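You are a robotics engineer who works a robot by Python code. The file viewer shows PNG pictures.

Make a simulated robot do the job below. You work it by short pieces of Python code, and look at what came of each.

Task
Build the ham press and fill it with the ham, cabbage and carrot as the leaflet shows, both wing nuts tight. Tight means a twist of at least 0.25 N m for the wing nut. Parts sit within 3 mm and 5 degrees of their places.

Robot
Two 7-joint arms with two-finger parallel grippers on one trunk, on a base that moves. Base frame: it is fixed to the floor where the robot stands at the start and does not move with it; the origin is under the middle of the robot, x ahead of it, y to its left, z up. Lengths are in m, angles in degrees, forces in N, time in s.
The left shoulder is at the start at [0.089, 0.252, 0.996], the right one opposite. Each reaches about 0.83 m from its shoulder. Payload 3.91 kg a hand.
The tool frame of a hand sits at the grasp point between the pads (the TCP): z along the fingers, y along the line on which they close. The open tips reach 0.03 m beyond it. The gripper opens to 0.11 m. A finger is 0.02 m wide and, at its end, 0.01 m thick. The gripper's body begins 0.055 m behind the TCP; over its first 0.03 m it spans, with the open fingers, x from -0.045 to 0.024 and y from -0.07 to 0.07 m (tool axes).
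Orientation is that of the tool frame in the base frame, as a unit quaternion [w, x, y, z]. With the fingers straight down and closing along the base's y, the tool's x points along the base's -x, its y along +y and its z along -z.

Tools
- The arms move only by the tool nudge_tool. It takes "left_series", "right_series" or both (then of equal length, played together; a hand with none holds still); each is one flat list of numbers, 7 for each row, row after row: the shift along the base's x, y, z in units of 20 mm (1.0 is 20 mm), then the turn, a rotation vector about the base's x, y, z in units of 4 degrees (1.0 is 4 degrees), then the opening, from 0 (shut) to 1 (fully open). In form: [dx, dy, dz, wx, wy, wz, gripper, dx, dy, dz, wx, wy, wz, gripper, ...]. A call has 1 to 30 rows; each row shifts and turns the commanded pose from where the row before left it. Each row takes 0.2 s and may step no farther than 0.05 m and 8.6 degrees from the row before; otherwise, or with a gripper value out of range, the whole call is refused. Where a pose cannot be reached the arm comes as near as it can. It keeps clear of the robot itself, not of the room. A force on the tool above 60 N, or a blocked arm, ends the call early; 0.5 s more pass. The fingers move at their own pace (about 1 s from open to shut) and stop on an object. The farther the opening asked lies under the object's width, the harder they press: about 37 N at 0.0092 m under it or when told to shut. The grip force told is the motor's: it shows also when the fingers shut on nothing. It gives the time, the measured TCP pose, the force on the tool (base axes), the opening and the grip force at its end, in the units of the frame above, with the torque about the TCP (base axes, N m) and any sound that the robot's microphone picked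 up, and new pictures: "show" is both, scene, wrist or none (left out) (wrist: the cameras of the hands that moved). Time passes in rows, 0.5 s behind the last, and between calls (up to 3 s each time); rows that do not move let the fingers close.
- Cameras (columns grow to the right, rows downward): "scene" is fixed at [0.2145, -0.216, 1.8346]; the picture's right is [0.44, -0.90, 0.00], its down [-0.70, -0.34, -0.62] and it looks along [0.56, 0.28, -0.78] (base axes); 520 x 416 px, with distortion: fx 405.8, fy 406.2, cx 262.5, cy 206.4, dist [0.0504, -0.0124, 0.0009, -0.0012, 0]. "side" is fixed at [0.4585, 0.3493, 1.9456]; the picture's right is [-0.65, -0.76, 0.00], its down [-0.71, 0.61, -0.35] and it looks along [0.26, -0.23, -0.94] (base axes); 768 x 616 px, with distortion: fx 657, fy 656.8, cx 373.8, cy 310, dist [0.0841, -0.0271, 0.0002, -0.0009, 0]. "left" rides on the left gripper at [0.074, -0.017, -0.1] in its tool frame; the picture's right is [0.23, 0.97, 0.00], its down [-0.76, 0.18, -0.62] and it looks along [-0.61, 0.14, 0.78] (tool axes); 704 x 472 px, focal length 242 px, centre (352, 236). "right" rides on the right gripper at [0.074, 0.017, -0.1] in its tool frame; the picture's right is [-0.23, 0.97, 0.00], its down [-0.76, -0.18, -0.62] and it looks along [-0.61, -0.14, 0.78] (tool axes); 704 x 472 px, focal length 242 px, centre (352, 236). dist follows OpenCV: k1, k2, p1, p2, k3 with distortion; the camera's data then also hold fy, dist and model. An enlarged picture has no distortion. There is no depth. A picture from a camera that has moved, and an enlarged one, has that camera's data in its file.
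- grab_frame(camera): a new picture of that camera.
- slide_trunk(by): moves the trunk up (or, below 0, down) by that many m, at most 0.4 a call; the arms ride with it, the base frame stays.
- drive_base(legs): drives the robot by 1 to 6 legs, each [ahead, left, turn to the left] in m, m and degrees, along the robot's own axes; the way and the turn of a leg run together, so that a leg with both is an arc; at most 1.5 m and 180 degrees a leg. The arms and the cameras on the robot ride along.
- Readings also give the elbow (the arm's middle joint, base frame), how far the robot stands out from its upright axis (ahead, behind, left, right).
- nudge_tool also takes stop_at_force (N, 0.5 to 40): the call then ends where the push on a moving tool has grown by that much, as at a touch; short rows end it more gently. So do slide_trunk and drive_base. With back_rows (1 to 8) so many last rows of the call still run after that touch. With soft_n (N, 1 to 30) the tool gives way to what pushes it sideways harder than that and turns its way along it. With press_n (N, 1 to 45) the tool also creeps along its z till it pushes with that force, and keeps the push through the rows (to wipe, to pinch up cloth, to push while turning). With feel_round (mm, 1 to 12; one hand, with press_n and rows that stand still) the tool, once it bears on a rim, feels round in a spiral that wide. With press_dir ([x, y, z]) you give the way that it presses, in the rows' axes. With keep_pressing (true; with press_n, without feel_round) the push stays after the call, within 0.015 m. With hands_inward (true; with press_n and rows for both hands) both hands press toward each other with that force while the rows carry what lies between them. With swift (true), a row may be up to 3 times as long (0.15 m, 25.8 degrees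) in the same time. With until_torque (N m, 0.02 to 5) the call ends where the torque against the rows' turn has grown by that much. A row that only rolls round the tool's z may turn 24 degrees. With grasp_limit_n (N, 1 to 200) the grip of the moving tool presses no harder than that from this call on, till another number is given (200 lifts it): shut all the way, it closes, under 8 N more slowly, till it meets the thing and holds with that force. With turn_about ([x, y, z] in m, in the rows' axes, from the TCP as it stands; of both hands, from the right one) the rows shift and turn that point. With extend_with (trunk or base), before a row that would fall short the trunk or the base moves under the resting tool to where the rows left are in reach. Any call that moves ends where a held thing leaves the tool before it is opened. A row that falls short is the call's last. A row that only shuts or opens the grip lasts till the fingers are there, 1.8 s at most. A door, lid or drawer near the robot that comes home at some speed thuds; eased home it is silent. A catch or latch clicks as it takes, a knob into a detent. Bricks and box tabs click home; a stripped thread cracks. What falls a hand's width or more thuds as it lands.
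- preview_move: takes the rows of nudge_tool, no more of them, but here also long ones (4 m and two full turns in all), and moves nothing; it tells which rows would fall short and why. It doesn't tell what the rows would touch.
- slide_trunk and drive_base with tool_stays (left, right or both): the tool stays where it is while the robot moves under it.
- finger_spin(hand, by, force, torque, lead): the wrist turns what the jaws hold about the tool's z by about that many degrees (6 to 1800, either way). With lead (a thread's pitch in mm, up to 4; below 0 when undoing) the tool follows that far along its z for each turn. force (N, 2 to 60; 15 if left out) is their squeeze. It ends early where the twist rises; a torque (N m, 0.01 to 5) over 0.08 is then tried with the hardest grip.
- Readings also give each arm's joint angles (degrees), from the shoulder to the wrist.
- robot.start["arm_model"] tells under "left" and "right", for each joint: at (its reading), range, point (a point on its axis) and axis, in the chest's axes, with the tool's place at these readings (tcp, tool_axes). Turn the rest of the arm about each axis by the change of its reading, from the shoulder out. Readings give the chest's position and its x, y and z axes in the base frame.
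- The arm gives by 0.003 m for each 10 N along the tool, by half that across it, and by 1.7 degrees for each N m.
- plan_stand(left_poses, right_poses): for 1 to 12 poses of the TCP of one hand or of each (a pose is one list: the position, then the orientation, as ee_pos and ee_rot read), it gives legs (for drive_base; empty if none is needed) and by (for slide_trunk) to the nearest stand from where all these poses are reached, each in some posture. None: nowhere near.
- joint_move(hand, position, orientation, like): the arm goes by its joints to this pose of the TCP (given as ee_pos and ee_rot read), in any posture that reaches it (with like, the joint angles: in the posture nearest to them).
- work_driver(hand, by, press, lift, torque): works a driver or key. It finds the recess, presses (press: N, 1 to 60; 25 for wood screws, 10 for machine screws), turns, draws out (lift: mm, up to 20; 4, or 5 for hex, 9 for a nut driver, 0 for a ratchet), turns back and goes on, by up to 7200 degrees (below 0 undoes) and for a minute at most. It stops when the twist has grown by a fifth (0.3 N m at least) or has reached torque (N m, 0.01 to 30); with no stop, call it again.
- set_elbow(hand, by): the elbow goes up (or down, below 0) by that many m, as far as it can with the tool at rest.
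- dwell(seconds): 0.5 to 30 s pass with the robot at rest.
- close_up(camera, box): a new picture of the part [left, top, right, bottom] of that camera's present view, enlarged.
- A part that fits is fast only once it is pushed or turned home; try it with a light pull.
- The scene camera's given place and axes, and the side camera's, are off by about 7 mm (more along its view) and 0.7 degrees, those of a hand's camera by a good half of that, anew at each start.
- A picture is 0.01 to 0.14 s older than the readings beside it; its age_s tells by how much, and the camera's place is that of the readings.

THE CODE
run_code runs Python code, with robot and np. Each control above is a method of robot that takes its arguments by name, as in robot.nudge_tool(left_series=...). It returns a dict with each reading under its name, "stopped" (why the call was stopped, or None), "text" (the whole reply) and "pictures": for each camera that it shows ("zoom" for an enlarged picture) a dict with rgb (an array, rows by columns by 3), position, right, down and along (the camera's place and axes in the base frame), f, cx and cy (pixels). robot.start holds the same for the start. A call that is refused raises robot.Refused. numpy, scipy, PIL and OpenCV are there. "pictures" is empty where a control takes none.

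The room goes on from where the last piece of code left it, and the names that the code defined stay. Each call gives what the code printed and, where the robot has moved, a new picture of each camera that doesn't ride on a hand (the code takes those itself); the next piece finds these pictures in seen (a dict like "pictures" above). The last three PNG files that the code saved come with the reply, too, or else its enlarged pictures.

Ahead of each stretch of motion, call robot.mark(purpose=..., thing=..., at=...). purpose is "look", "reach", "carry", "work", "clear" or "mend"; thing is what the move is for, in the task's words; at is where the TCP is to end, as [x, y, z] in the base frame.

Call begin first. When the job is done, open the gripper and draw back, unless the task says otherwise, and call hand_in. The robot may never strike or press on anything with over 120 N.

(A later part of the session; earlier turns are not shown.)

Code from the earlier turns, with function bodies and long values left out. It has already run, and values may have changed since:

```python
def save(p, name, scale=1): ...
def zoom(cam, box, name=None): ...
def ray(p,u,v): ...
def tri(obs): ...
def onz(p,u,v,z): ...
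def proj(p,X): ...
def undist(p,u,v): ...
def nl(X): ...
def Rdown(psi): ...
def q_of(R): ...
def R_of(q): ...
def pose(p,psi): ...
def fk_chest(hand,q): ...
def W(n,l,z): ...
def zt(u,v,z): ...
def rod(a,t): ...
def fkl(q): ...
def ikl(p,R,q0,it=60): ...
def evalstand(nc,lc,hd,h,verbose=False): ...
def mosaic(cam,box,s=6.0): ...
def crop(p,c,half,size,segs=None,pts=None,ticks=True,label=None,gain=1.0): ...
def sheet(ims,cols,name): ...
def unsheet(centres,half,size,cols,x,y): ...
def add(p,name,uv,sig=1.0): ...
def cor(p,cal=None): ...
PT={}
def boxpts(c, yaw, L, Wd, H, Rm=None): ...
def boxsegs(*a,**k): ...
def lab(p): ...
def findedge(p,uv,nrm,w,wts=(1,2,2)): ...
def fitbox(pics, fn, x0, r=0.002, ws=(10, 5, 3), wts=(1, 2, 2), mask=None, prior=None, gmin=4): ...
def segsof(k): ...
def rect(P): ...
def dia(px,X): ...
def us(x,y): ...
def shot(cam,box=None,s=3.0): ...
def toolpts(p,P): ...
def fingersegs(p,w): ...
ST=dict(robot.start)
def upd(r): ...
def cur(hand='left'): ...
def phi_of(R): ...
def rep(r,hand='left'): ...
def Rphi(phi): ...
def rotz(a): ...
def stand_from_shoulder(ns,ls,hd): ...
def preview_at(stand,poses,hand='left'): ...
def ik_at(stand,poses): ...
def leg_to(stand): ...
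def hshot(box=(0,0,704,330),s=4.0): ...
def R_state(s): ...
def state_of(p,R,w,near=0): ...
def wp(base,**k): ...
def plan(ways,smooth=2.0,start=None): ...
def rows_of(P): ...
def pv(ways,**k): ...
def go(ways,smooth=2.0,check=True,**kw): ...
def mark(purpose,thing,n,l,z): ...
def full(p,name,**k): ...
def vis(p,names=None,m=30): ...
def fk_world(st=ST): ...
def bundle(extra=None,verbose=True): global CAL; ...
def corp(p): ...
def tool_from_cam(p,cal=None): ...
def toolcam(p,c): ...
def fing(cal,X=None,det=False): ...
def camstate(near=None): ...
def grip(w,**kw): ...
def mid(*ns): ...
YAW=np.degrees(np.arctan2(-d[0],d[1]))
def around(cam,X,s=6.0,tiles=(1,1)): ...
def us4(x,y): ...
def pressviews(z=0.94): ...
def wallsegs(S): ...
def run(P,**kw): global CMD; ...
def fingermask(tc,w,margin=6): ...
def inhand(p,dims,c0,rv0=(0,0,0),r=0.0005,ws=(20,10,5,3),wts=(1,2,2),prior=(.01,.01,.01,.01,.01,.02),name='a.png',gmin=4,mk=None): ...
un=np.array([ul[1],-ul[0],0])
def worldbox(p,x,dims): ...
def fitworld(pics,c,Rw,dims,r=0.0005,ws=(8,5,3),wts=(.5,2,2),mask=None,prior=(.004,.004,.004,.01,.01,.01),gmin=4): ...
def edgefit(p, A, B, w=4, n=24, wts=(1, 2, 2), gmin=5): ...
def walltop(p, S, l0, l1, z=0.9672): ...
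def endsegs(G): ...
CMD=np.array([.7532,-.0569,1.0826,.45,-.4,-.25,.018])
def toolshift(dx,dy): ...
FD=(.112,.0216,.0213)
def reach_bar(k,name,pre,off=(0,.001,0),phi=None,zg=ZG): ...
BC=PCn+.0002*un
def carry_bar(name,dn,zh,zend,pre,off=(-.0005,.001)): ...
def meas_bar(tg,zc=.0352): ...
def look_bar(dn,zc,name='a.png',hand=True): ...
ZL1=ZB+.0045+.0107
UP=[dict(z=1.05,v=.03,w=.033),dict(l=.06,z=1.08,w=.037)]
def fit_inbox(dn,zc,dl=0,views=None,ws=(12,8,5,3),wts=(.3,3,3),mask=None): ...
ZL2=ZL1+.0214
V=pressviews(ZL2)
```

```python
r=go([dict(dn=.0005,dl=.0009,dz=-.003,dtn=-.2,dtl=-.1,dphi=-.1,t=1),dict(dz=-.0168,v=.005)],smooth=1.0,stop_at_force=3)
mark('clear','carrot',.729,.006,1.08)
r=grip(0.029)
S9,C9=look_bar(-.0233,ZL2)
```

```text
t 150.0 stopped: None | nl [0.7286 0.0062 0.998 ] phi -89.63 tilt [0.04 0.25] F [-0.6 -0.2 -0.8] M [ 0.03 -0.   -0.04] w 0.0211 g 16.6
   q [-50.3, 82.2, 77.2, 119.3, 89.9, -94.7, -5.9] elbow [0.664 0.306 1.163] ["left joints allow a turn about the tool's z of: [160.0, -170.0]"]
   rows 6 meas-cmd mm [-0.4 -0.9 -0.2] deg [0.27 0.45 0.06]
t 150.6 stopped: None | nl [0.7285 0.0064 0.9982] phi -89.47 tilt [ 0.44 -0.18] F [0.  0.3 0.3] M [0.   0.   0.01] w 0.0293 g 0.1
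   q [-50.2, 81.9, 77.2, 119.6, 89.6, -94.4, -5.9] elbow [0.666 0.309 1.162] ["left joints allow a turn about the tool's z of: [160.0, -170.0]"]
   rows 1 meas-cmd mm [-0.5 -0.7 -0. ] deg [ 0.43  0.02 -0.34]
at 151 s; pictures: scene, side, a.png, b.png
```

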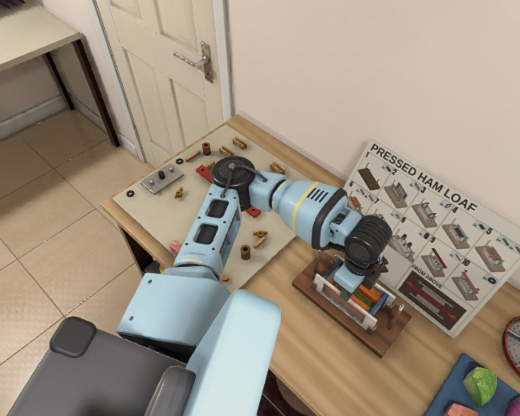

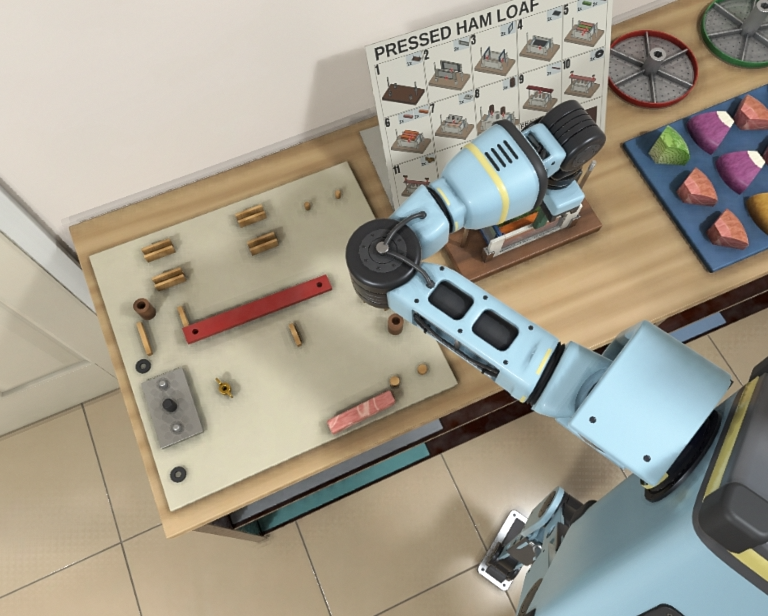

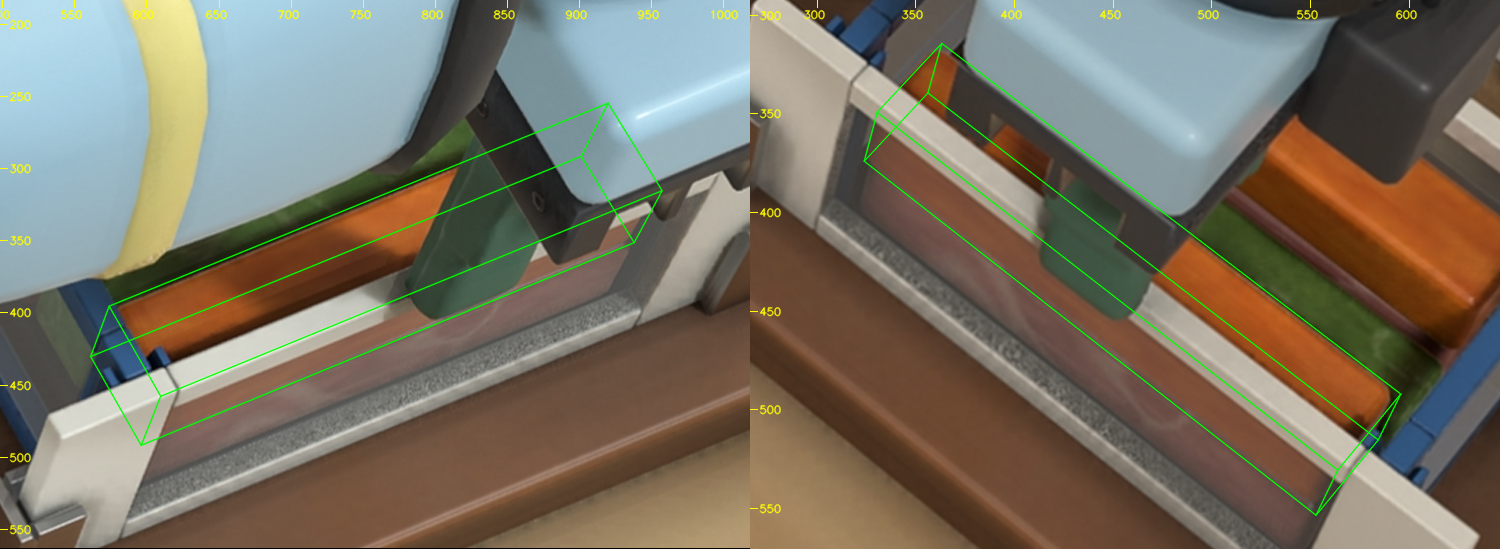

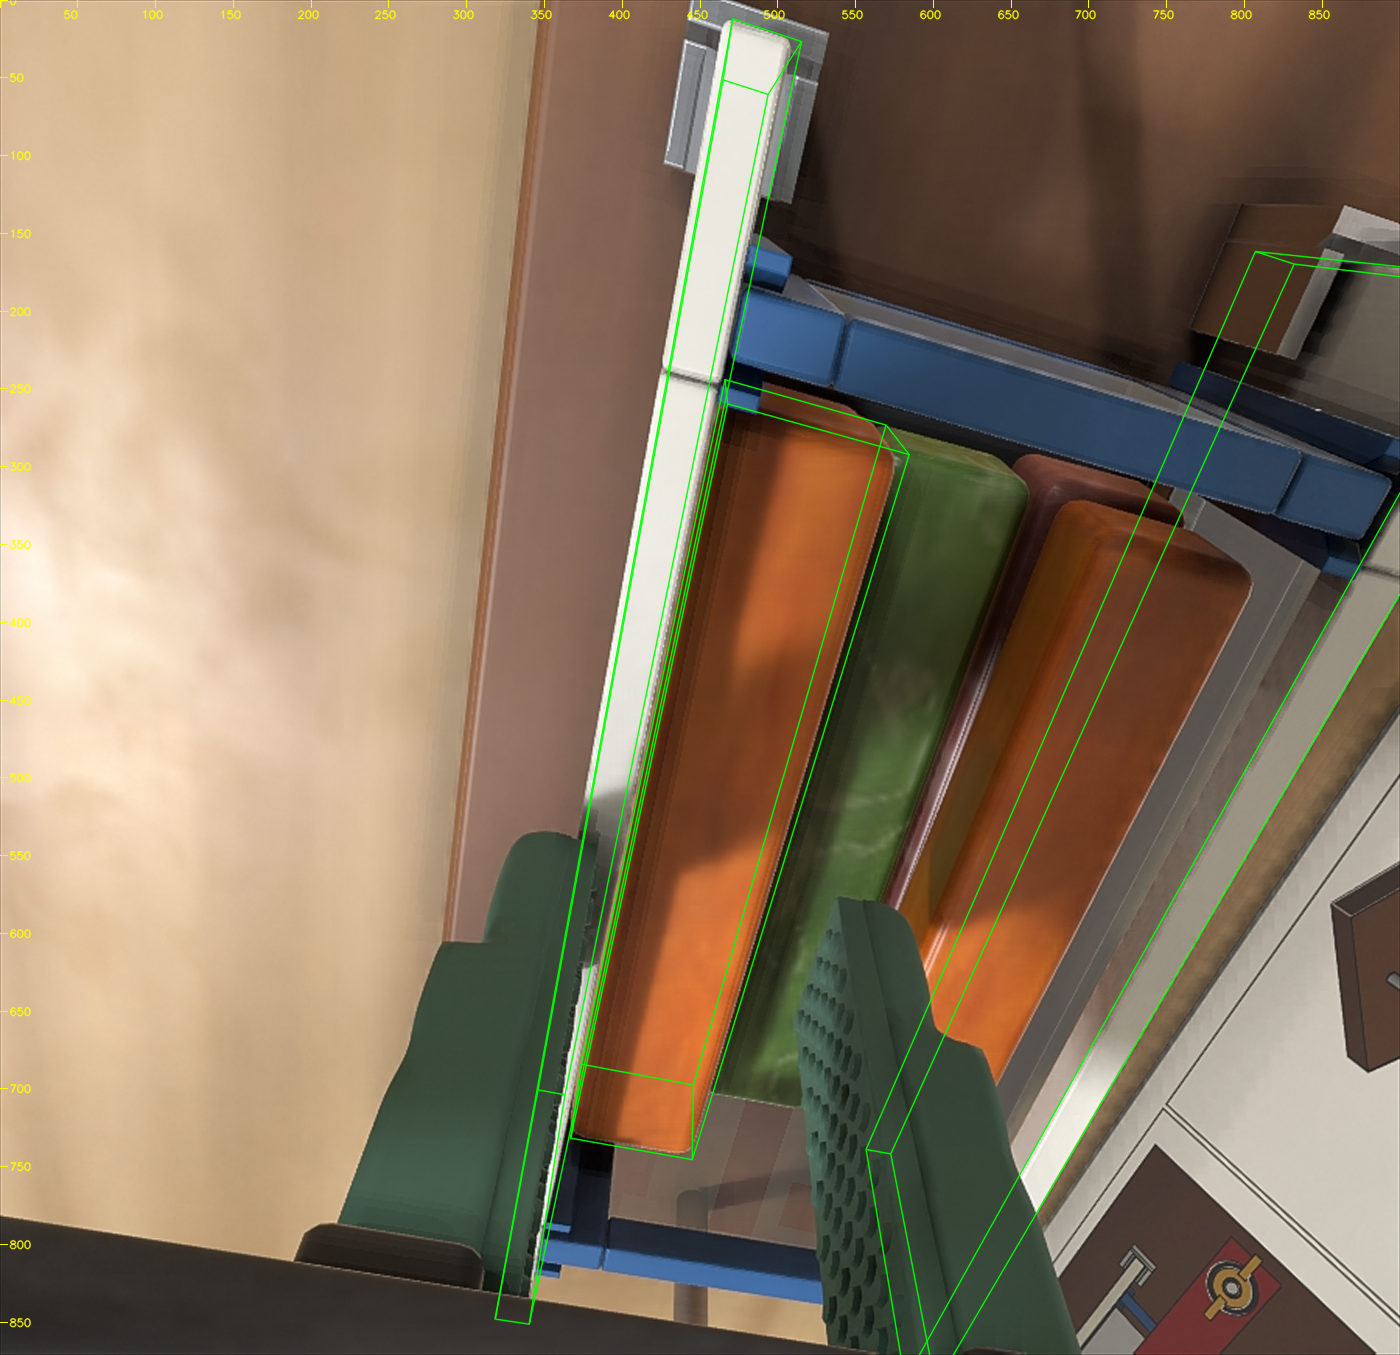

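```python
H15,x=reach_bar('ham3','ham',UP+[dict(n=.69,l=.24,z=1.07),dict(n=.57,l=.385,z=1.015,phi=-87.5)],off=(0.0005,.0015,0))
V=pressviews(ZL2); c_k2=fit_inbox(-.0236,ZL2,views=V,ws=(6,4,3))
```

```text
t 154.7 stopped: None | nl [0.5536 0.3976 0.9335] phi -87.34 tilt [-0.16 -0.03] F [-0.1 -0.1 -0.3] M [-0.   -0.02 -0.03] w 0.0371 g 0.0
   q [-47.5, -0.6, 90.5, 131.5, 75.5, -103.2, -76.1] elbow [0.254 0.428 1.062] ["left joints allow a turn about the tool's z of: [100.0, -250.0]"]
   rows 18 meas-cmd mm [ 1.1  0.3 -2. ] deg [-0.   -0.03  0.16]
[  0.5531   0.3977   0.9346 -87.2548  -0.0101   0.2729   0.037 ]
in tool: centre mm [-1.3 -2.1 33.2] rot deg [ 0.36  0.02 -0.03] res 0.21 64
world: centre [0.7292 0.0069 0.9392] shift mm [0.2 0.7 0.4] phi,tn,tl [-89.56   0.01  -1.44] res 0.22 79
   from box centre mm: n -23.4 l 0.7, z 0.9392
at 155 s; pictures: scene, side, a.png, b.png
```

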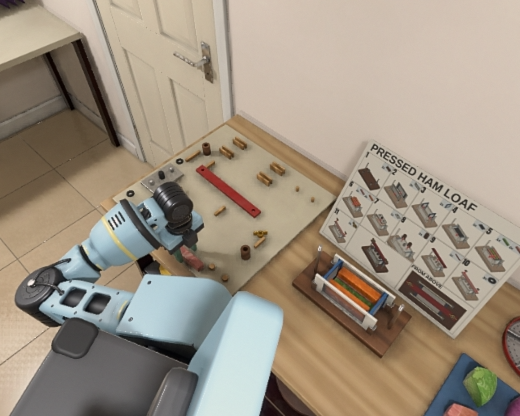

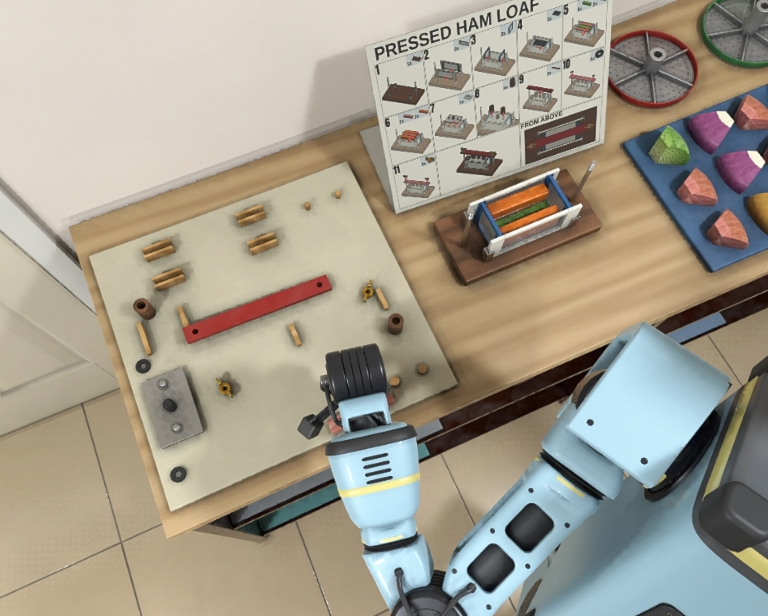

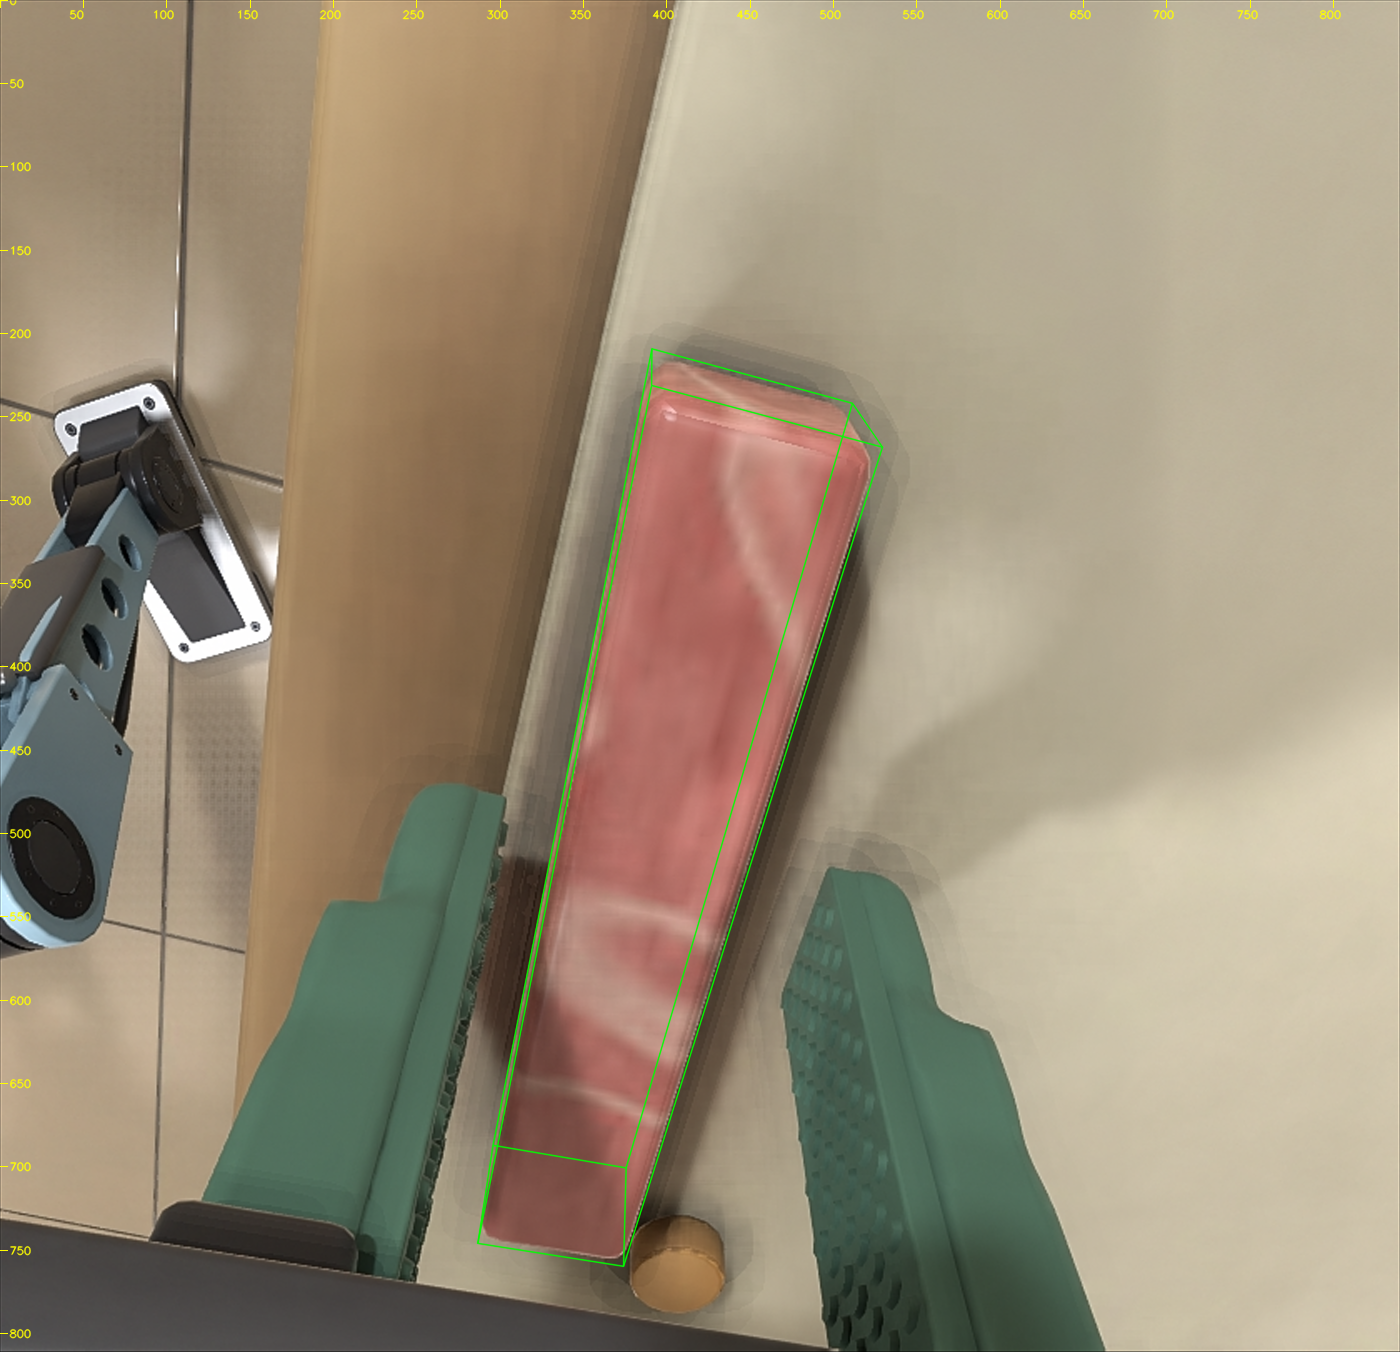

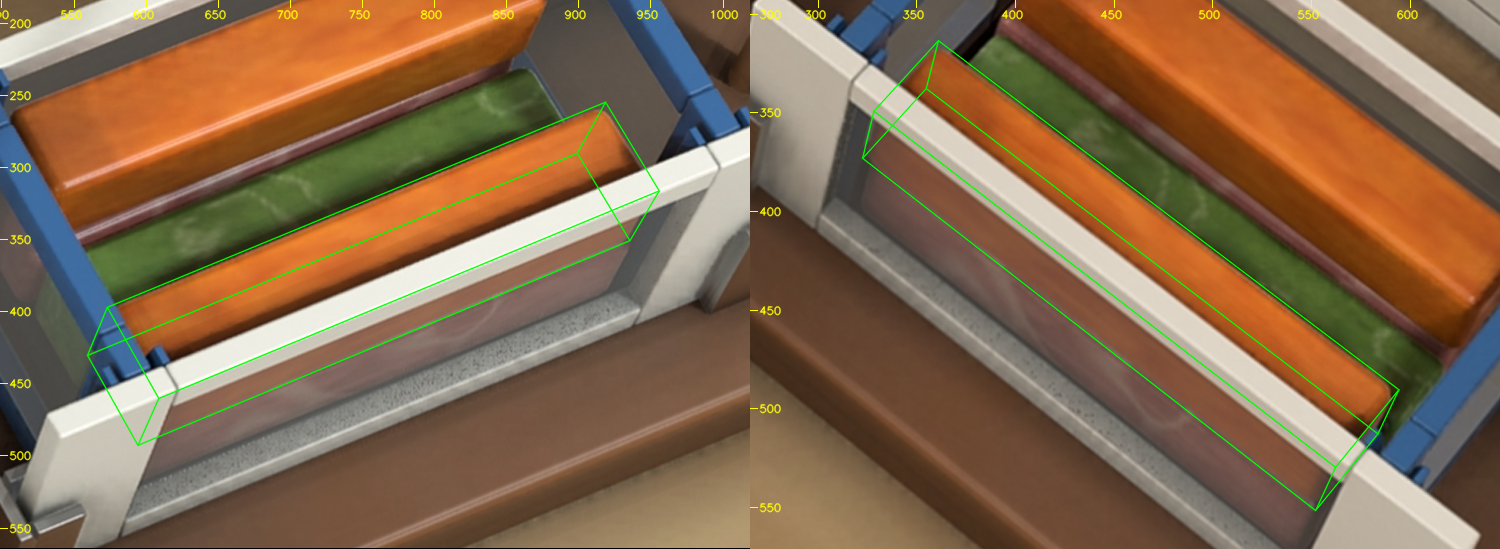

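```python
r=run(plan([dict(**toolshift(-.0014,-.0017),dz=.001,w=.03,t=1),dict(w=0,t=4)],smooth=1.0))
assert 0.017<ST['left_gripper_width']<0.024
c3_,R3=carry_bar('ham',0.0001,1.002,.981,[dict(dz=.04,v=.025),dict(n=.60,l=.37,z=1.03,phi=-88)],off=(-.0002,.0005))
```

```text
t 156.3 stopped: None | nl [0.5509 0.3953 0.9355] phi -87.18 tilt [-0.16 -0.03] F [-0.1 -0.6  0.7] M [-0.04 -0.01  0.01] w 0.0212 g 18.0
   q [-47.6, -0.9, 90.7, 132.2, 75.7, -103.3, -75.8] elbow [0.252 0.43  1.065] ["left joints allow a turn about the tool's z of: [100.0, -250.0]"]
   rows 6 meas-cmd mm [-0.  -0.5 -1. ] deg [ 0.16 -0.03  0.16]
t 160.6 stopped: None | nl [0.7532 0.0062 1.0018] phi -89.63 tilt [-0.18  0.14] F [ 0.8 -0.5 -0.5] M [-0.03  0.01 -0.01] w 0.0212 g 17.6
   q [-48.3, 83.3, 76.0, 114.0, 90.0, -95.3, -10.0] elbow [0.671 0.303 1.166] ["left joints allow a turn about the tool's z of: [160.0, -180.0]"]
   rows 20 meas-cmd mm [ 0.6 -0.6 -0.2] deg [0.17 0.14 0.18]
[  0.7528   0.0054   1.0034 -89.6563   0.1778   0.1412   0.    ]
world: centre [0.7534 0.0053 0.9668] shift mm [ 0.7 -0.2 -1.4] phi,tn,tl [-89.57   0.16   0.16] res 0.14 43
target [0.7527 0.0063] need mm [-0.7  0.9]
at 161 s; pictures: scene, side, a.png
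```

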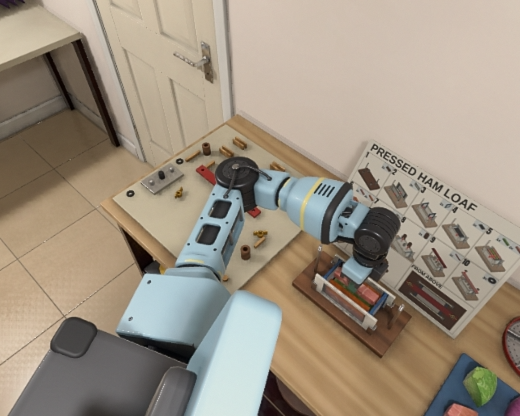

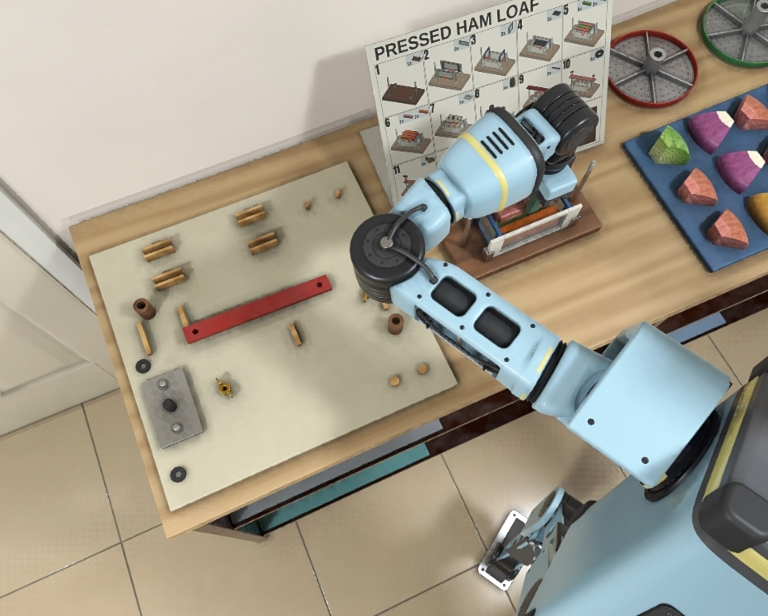

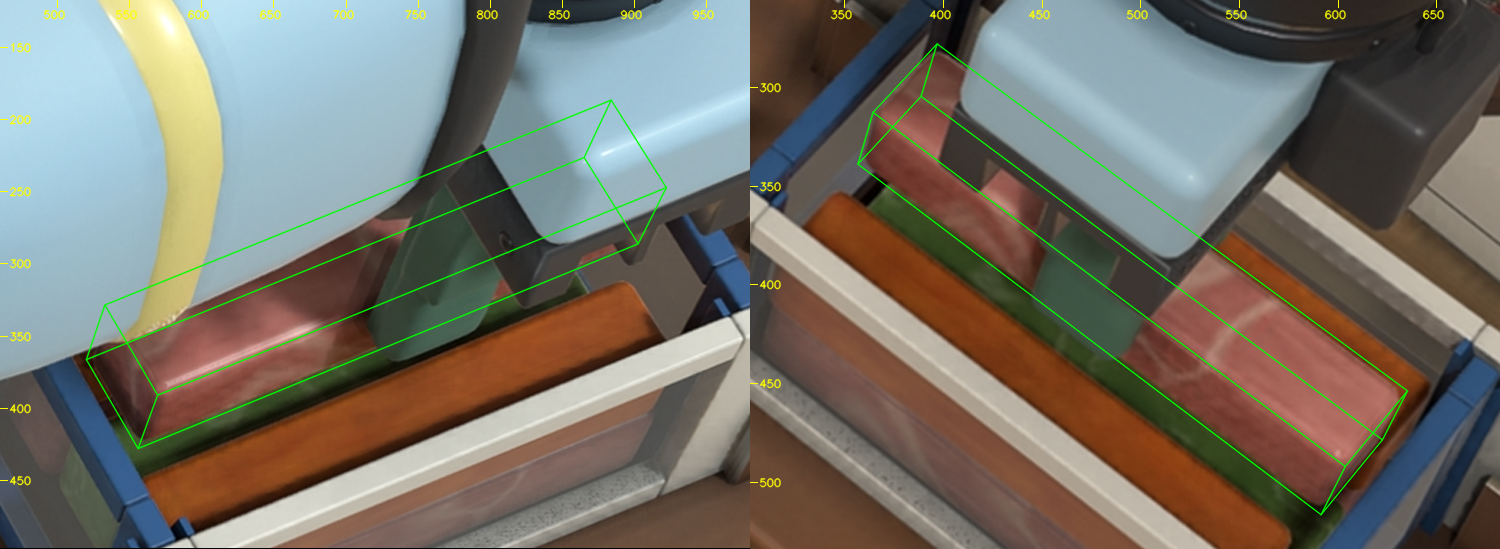

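```python
r=go([dict(dn=-.0004,dl=.0011,dz=-.003,dtn=-.15,dtl=-.1,dphi=-.15,t=1),dict(dz=-.0172,v=.004)],smooth=1.0,stop_at_force=4)
mark('clear','ham',.752,.006,1.08)
r=grip(0.027)
H=hshot(box=(200,0,520,290),s=3)
xa=inhand(H,FD,[0,-.0004,.042],r=.002,prior=(.004,.004,.004,.005,.01,.02),wts=(.5,2,2),ws=(10,6,4,3),name='a.png',gmin=6)
SCs=stand_from_shoulder(.372,.29,-55); print(nl(SCs[0]))
pc=[(.684,.669,.94,0),(.752,.01,1.08,-90),(.858,.658,.94,-45),(.858,.658,1.0,-45),(.72,.3,1.05,-90),(.664,.285,.94,-90),(.664,.285,1.05,-90),(.753,-.1,1.09,-90)]
print(preview_at(SCs,pc))
pc=[(.77,.693,.92,-30),(.58,.692,.92,0),(.753,.116,1.04,0),(.753,.116,1.04,-90),(.753,-.104,1.04,-90),(.753,-.104,1.04,0),(.753,-.104,1.04,60)]
print(preview_at(SCs,pc))
```

```text
t 162.5 stopped: None | nl [0.7527 0.007  0.981 ] phi -89.63 tilt [-0.09  0.07] F [ 0.7 -0.2  0.5] M [-0.04 -0.01 -0.01] w 0.0212 g 17.8
   q [-49.4, 82.7, 73.5, 114.5, 88.5, -91.9, -10.2] elbow [0.666 0.304 1.163] ["left joints allow a turn about the tool's z of: [160.0, -180.0]"]
   rows 7 meas-cmd mm [ 0.6 -0.9 -0.8] deg [0.32 0.22 0.19]
t 163.3 stopped: None | nl [0.7526 0.0072 0.9811] phi -89.79 tilt [ 0.05 -0.32] F [0.9 0.2 0.4] M [ 0.01 -0.01 -0.03] w 0.0272 g 0.1
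   q [-49.3, 82.4, 73.5, 114.8, 88.2, -91.7, -10.2] elbow [0.666 0.305 1.162] ["left joints allow a turn about the tool's z of: [160.0, -180.0]"]
   rows 1 meas-cmd mm [ 0.5 -0.7 -0.7] deg [ 0.16 -0.17  0.05]
in tool: centre mm [ 0.1  0.3 41.2] rot deg [ 0.05  0.04 -0.92] res 0.38 47
[0.1356 0.1874 0.    ]
every row is in reach
every row is in reach
at 163 s; pictures: scene, side, a.png
```

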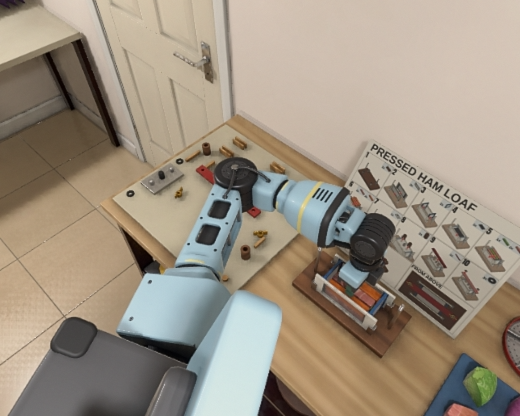

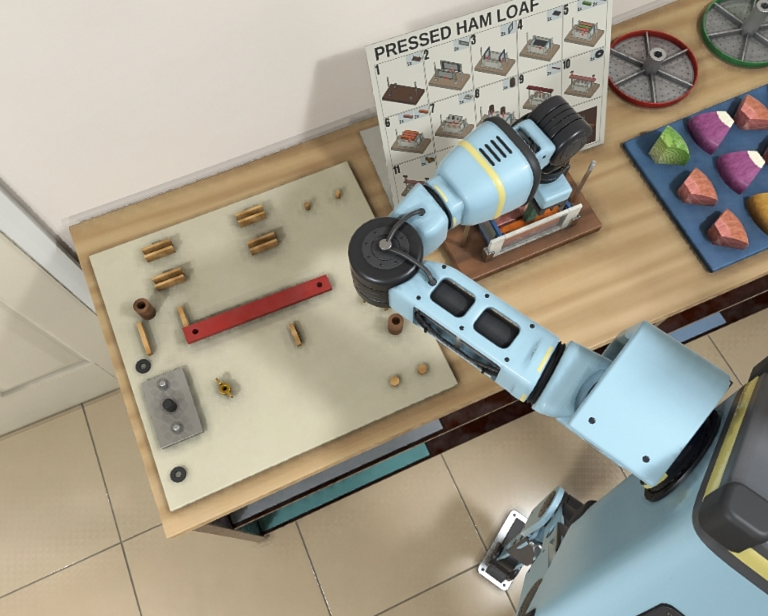

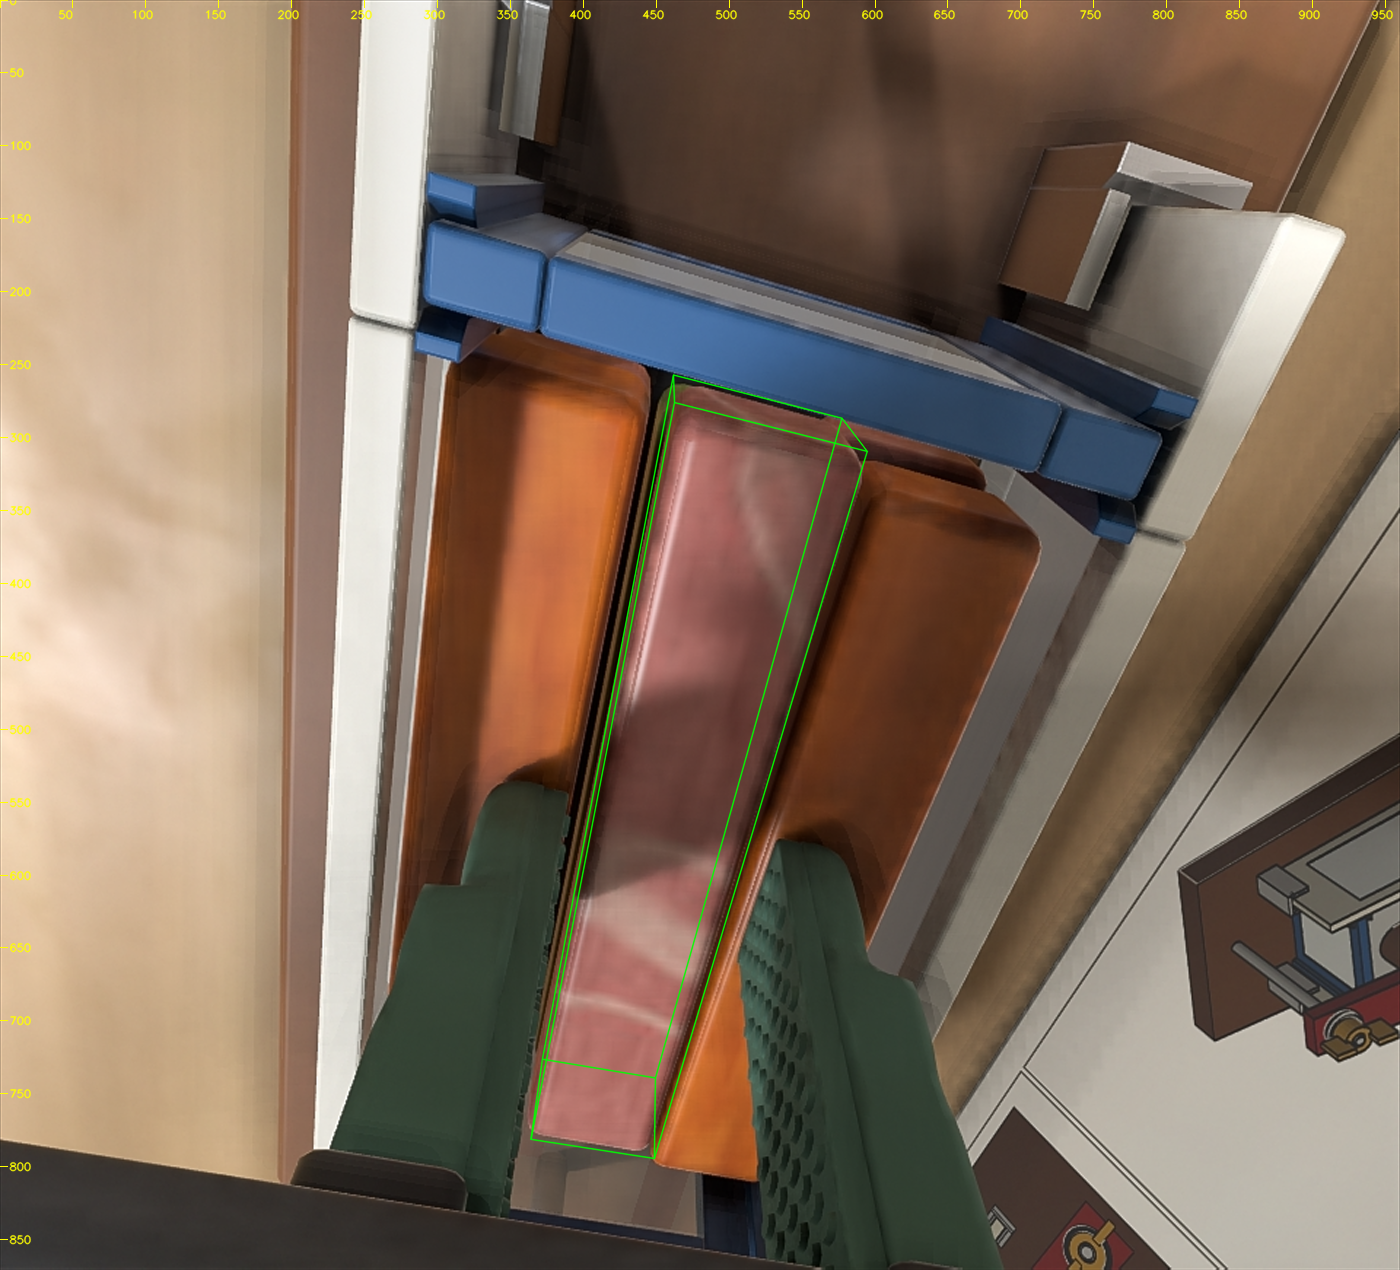

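```python
r=go([dict(z=1.01,v=.025),dict(z=1.085,v=.04,w=.036)])
LID=nl((PT['pinF']+PT['pinN'])/2); print(LID)
mark('reach','lid',LID[0],LID[1],.938)
lg=leg_to(SCs); print(lg)
r=upd(robot.drive_base(legs=[lg])); rep(r); print(ST['robot x, y, heading'],SCs)
def anchor():
    global CMD
    a=state_of(*cur(),CMD[6],CMD[3]); b=camstate(); f=state_of(*fk_world(),CMD[6],CMD[3]); print(a,b,f,sep='\n'); CMD=(a+b+f)/3
anchor()
V=pressviews(ZL2); XG=W(BC[0],BC[1],ZL2)
sg=sum([boxsegs(W(*(BC+d*un)[:2],ZL2),90+YAW,*FD) for d in(-.023,0,.023)],[])
sheet([crop(V[0],proj(V[0],XG),(300,220),800,segs=sg),crop(V[1],proj(V[1],XG),(220,161),800,segs=sg)],2,'a.png')
```

```text
t 164.9 stopped: None | nl [0.7515 0.0065 1.085 ] phi -89.73 tilt [-0.07 -0.09] F [-0.1 -0.9  0.2] M [0.01 0.01 0.03] w 0.0352 g 0.0
   q [-39.0, 86.0, 81.5, 111.5, 95.6, -108.8, -9.1] elbow [0.676 0.288 1.174] ["left joints allow a turn about the tool's z of: [160.0, -180.0]"]
   rows 6 meas-cmd mm [-0.6 -1.4  0. ] deg [0.23 0.06 0.17]
[0.6837 0.6689 0.9137]
[-0.09796930186072235, 0.06643082997311761, 6.700000000000003]
t 166.7 stopped: None | nl [0.7623 0.1983 1.0844] phi -82.94 tilt [-0.16 -0.03] F [-0.1 -0.3  0.2] M [ 0.02  0.04 -0.01] w 0.0352 g 0.1
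   q [-39.0, 86.0, 81.5, 111.5, 95.6, -108.7, -9.1] elbow [0.655 0.471 1.176] []
[0.1865, 0.1362, -72.4] (array([0.185 , 0.1389, 0.    ]), -72.2)
[  0.7623   0.1983   1.0844 -82.9395  -0.034    0.1584   0.036 ]
[  0.7621   0.1977   1.0852 -83.0064   0.132    0.018    0.036 ]
[  0.7617   0.1973   1.0843 -82.8921  -0.0943  -0.0009   0.036 ]
at 167 s; pictures: scene, side, a.png
```

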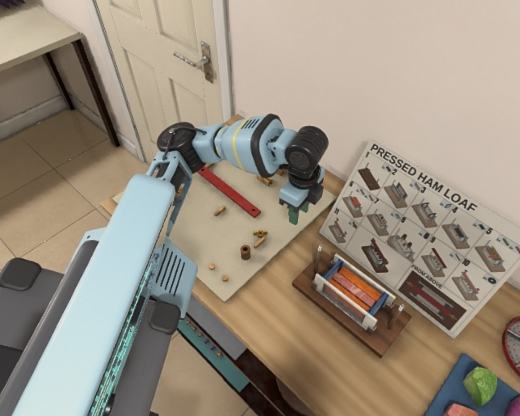

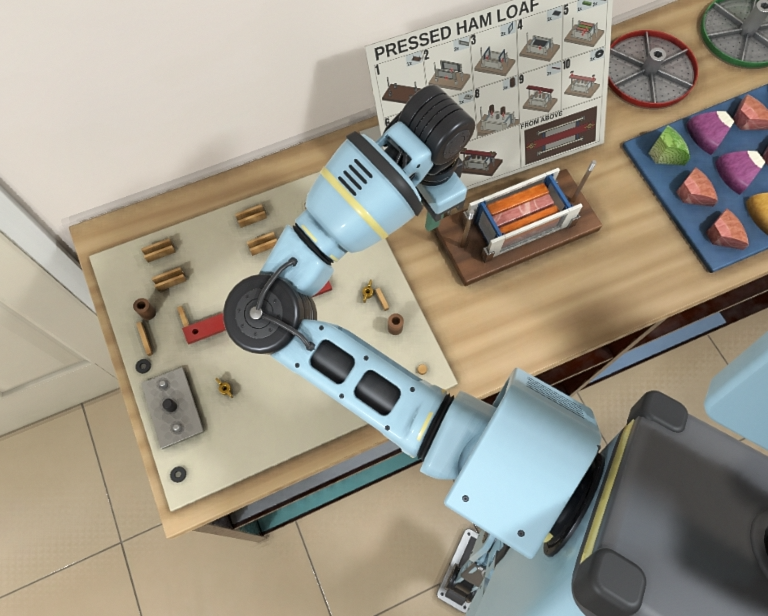

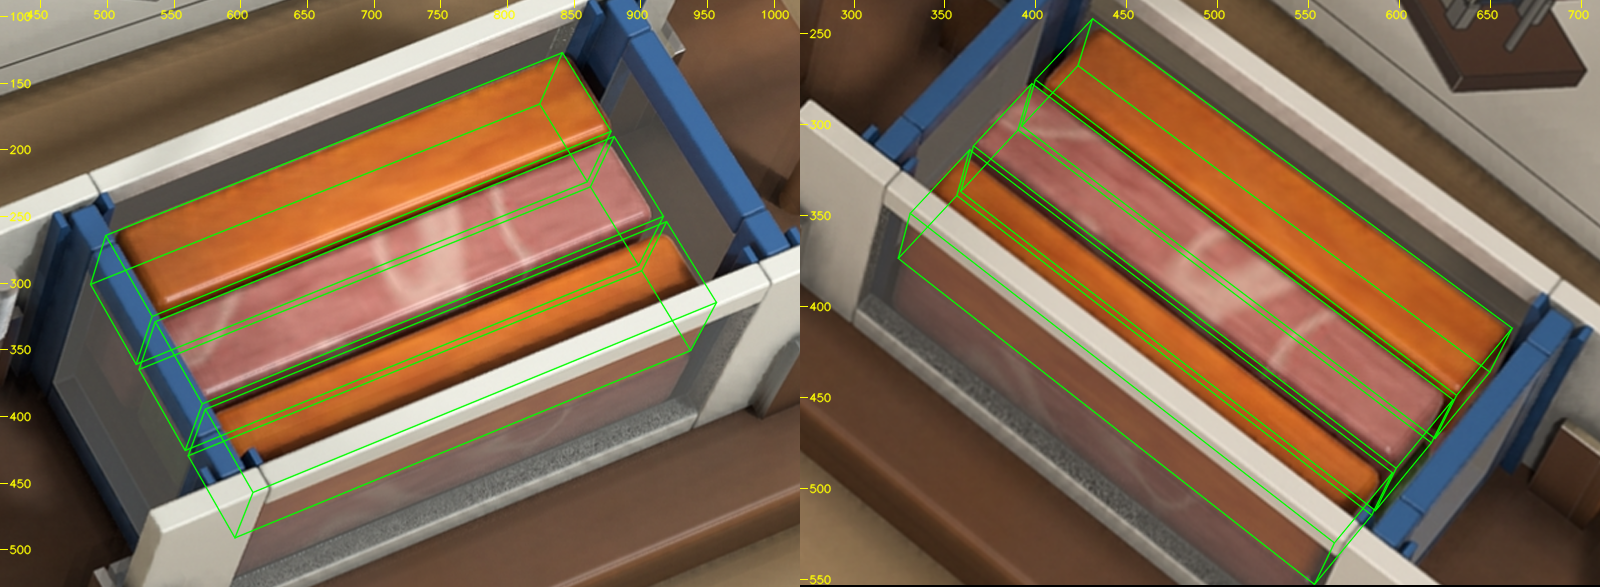

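```python
LD=(.113,.0678,.010)
r=go([dict(n=.75,l=.42,z=1.06,phi=-45,tn=0,tl=0),dict(n=LID[0]+.003,l=LID[1]-.025,z=1.015,phi=-4,w=.034),dict(n=LID[0],l=LID[1]+.001,z=.98,phi=-.85,v=.03),dict(z=.9355,v=.018)])
print(camstate())
H=hshot(box=(170,20,560,290),s=3)
x=inhand(H,LD,[0,0,.0405],r=.0007,prior=(.01,.01,.002,.005,.005,.03),wts=(2,2,2),ws=(16,8,4,3))
```

```text
t 170.4 stopped: None | nl [0.6846 0.6704 0.9349] phi -0.75 tilt [ 0.05 -0.34] F [0.7 0.5 0.5] M [0.   0.02 0.02] w 0.0342 g 0.1
   q [-46.2, 30.1, 90.3, 89.0, 71.6, -100.5, -8.1] elbow [0.389 0.601 1.079] ["left joints allow a turn about the tool's z of: [160.0, -180.0]"]
   rows 17 meas-cmd mm [ 0.9  0.5 -0.6] deg [ 0.1  -0.34 -0.05]
[ 0.6835  0.6705  0.9351 -0.7517 -0.28    0.134   0.034 ]
in tool: centre mm [-0.2 -1.7 39.1] rot deg [-0.02  1.01 -0.04] res 0.2 46
at 170 s; pictures: scene, side, a.png
```

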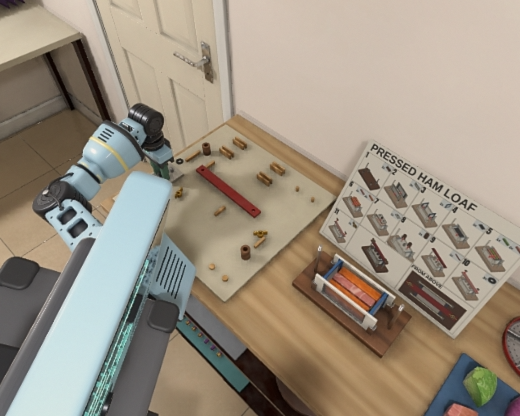

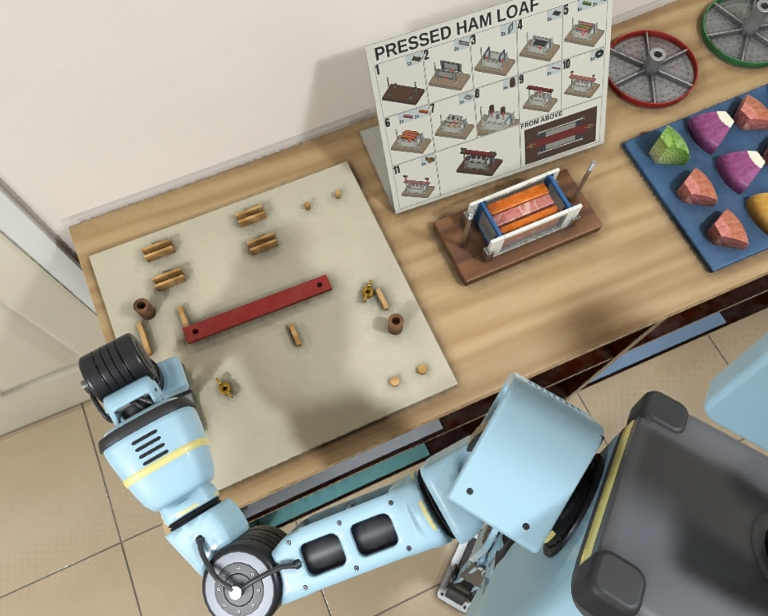

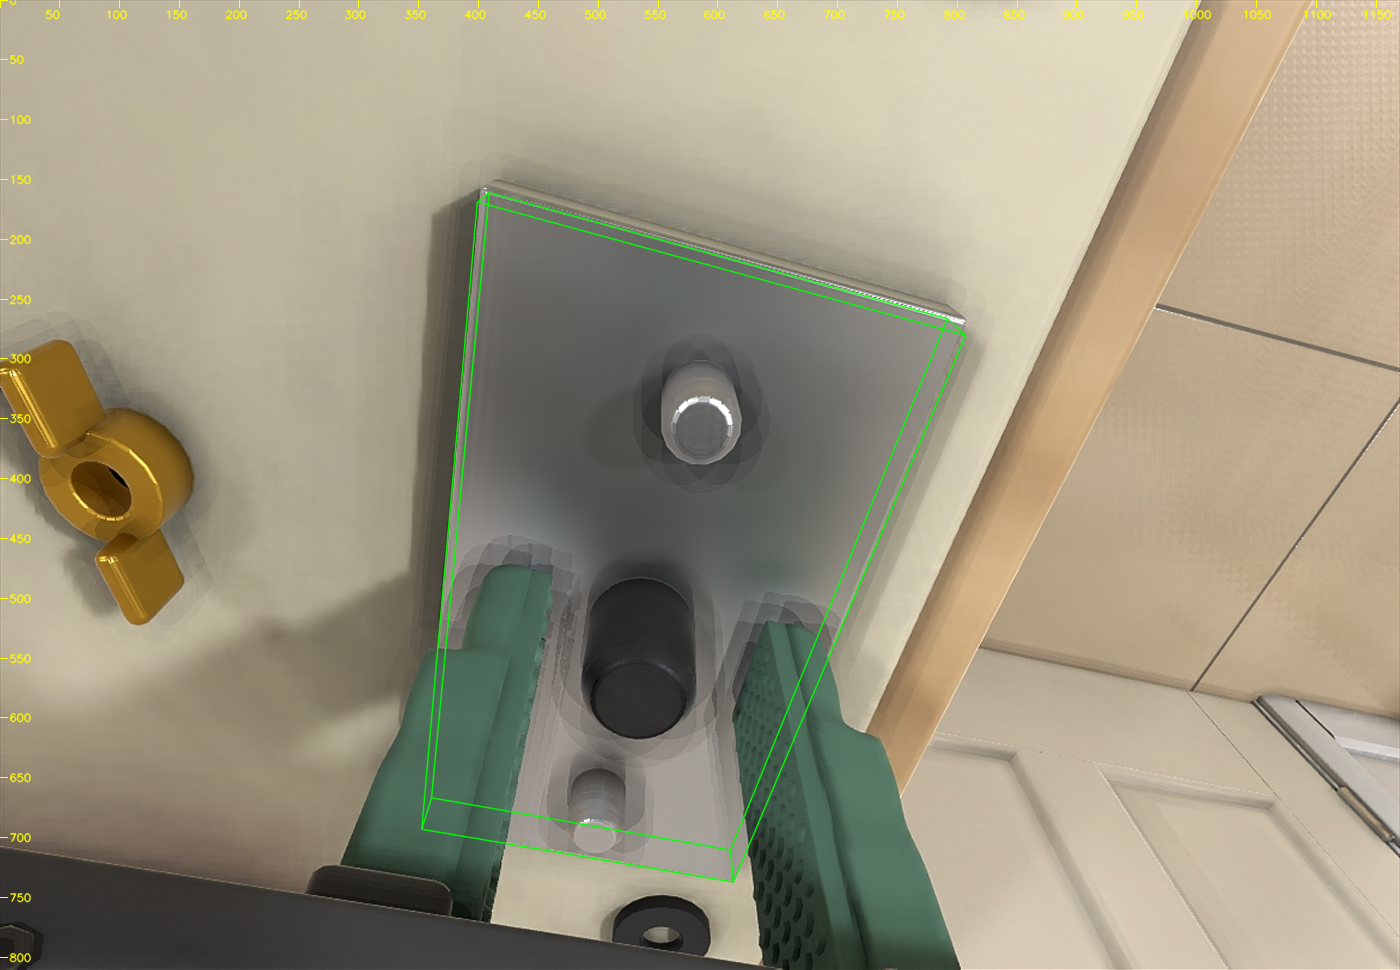

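```python
r=run(plan([dict(**toolshift(.0006,-.0013),w=.026,t=1),dict(w=0,t=3)],smooth=1.0),grasp_limit_n=200)
assert 0.015<ST['left_gripper_width']<0.021
mark('carry','lid',BC[0],BC[1],.995)
r=go([dict(dz=.04,v=.022),dict(n=.70,l=.60,z=1.03,phi=-12,v=.04),dict(n=.745,l=.22,z=1.095,phi=-80,v=.04),dict(n=BC[0],l=BC[1]+.012,z=1.09,phi=-90+YAW,v=.04),dict(l=BC[1],z=1.055,v=.028),dict(z=1.018,v=.016)])
cs_=camstate(); print(cs_)
S9,C9=pressviews(.975); Rt=R_state(cs_); c0=W(*cs_[:3])+Rt@np.array([0,0,.0405])
c3_,R3=fitworld([S9,C9],c0,Rt,LD,r=.0007,ws=(8,5,3),wts=(1,2,2),prior=(.004,.004,.002,.004,.004,.02),gmin=6)
sg=boxsegs(c3_,0,*LD,Rm=R3); print('need mm',((BC-nl(c3_))[:2]*1e3).round(1))
sheet([crop(S9,proj(S9,c3_),(280,210),750,segs=sg),crop(C9,proj(C9,c3_),(210,157),750,segs=sg)],2,'a.png')
H=hshot(box=(170,0,560,290),s=3); full(H,'b.png')
```

```text
t 172.2 stopped: None | nl [0.6831 0.6713 0.9343] phi -0.75 tilt [ 0.03 -0.23] F [-0.5 -0.1  1.2] M [ 0.05 -0.07  0.01] w 0.0171 g 36.8
   q [-46.2, 29.9, 90.4, 89.6, 71.6, -100.5, -7.8] elbow [0.386 0.603 1.078] ["left joints allow a turn about the tool's z of: [160.0, -180.0]"]
   rows 5 meas-cmd mm [ 0.1  2.7 -1.2] deg [ 0.1  -0.23 -0.03]
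t 177.8 stopped: None | nl [0.7531 0.0076 1.0175] phi -89.79 tilt [ 0.25 -0.04] F [ 0.1 -0.6 -2.5] M [-0.02 -0.03  0.05] w 0.0171 g 37.4
   q [-50.6, 115.9, 73.3, 96.7, 96.8, -87.5, -3.3] elbow [0.708 0.31  1.217] ["left joints allow a turn about the tool's z of: [170.0, -170.0]"]
   rows 25 meas-cmd mm [ 0.5  1.4 -0.5] deg [ 0.01 -0.04 -0.25]
[  0.7524   0.0067   1.0181 -89.8092   0.0074  -0.139    0.    ]
world: centre [0.7528 0.0076 0.979 ] shift mm [0.3 0.9 1.4] phi,tn,tl [-90.02  -0.82  -0.12] res 0.24 95
need mm [-0.2 -1.3]
at 178 s; pictures: scene, side, a.png, b.png
```

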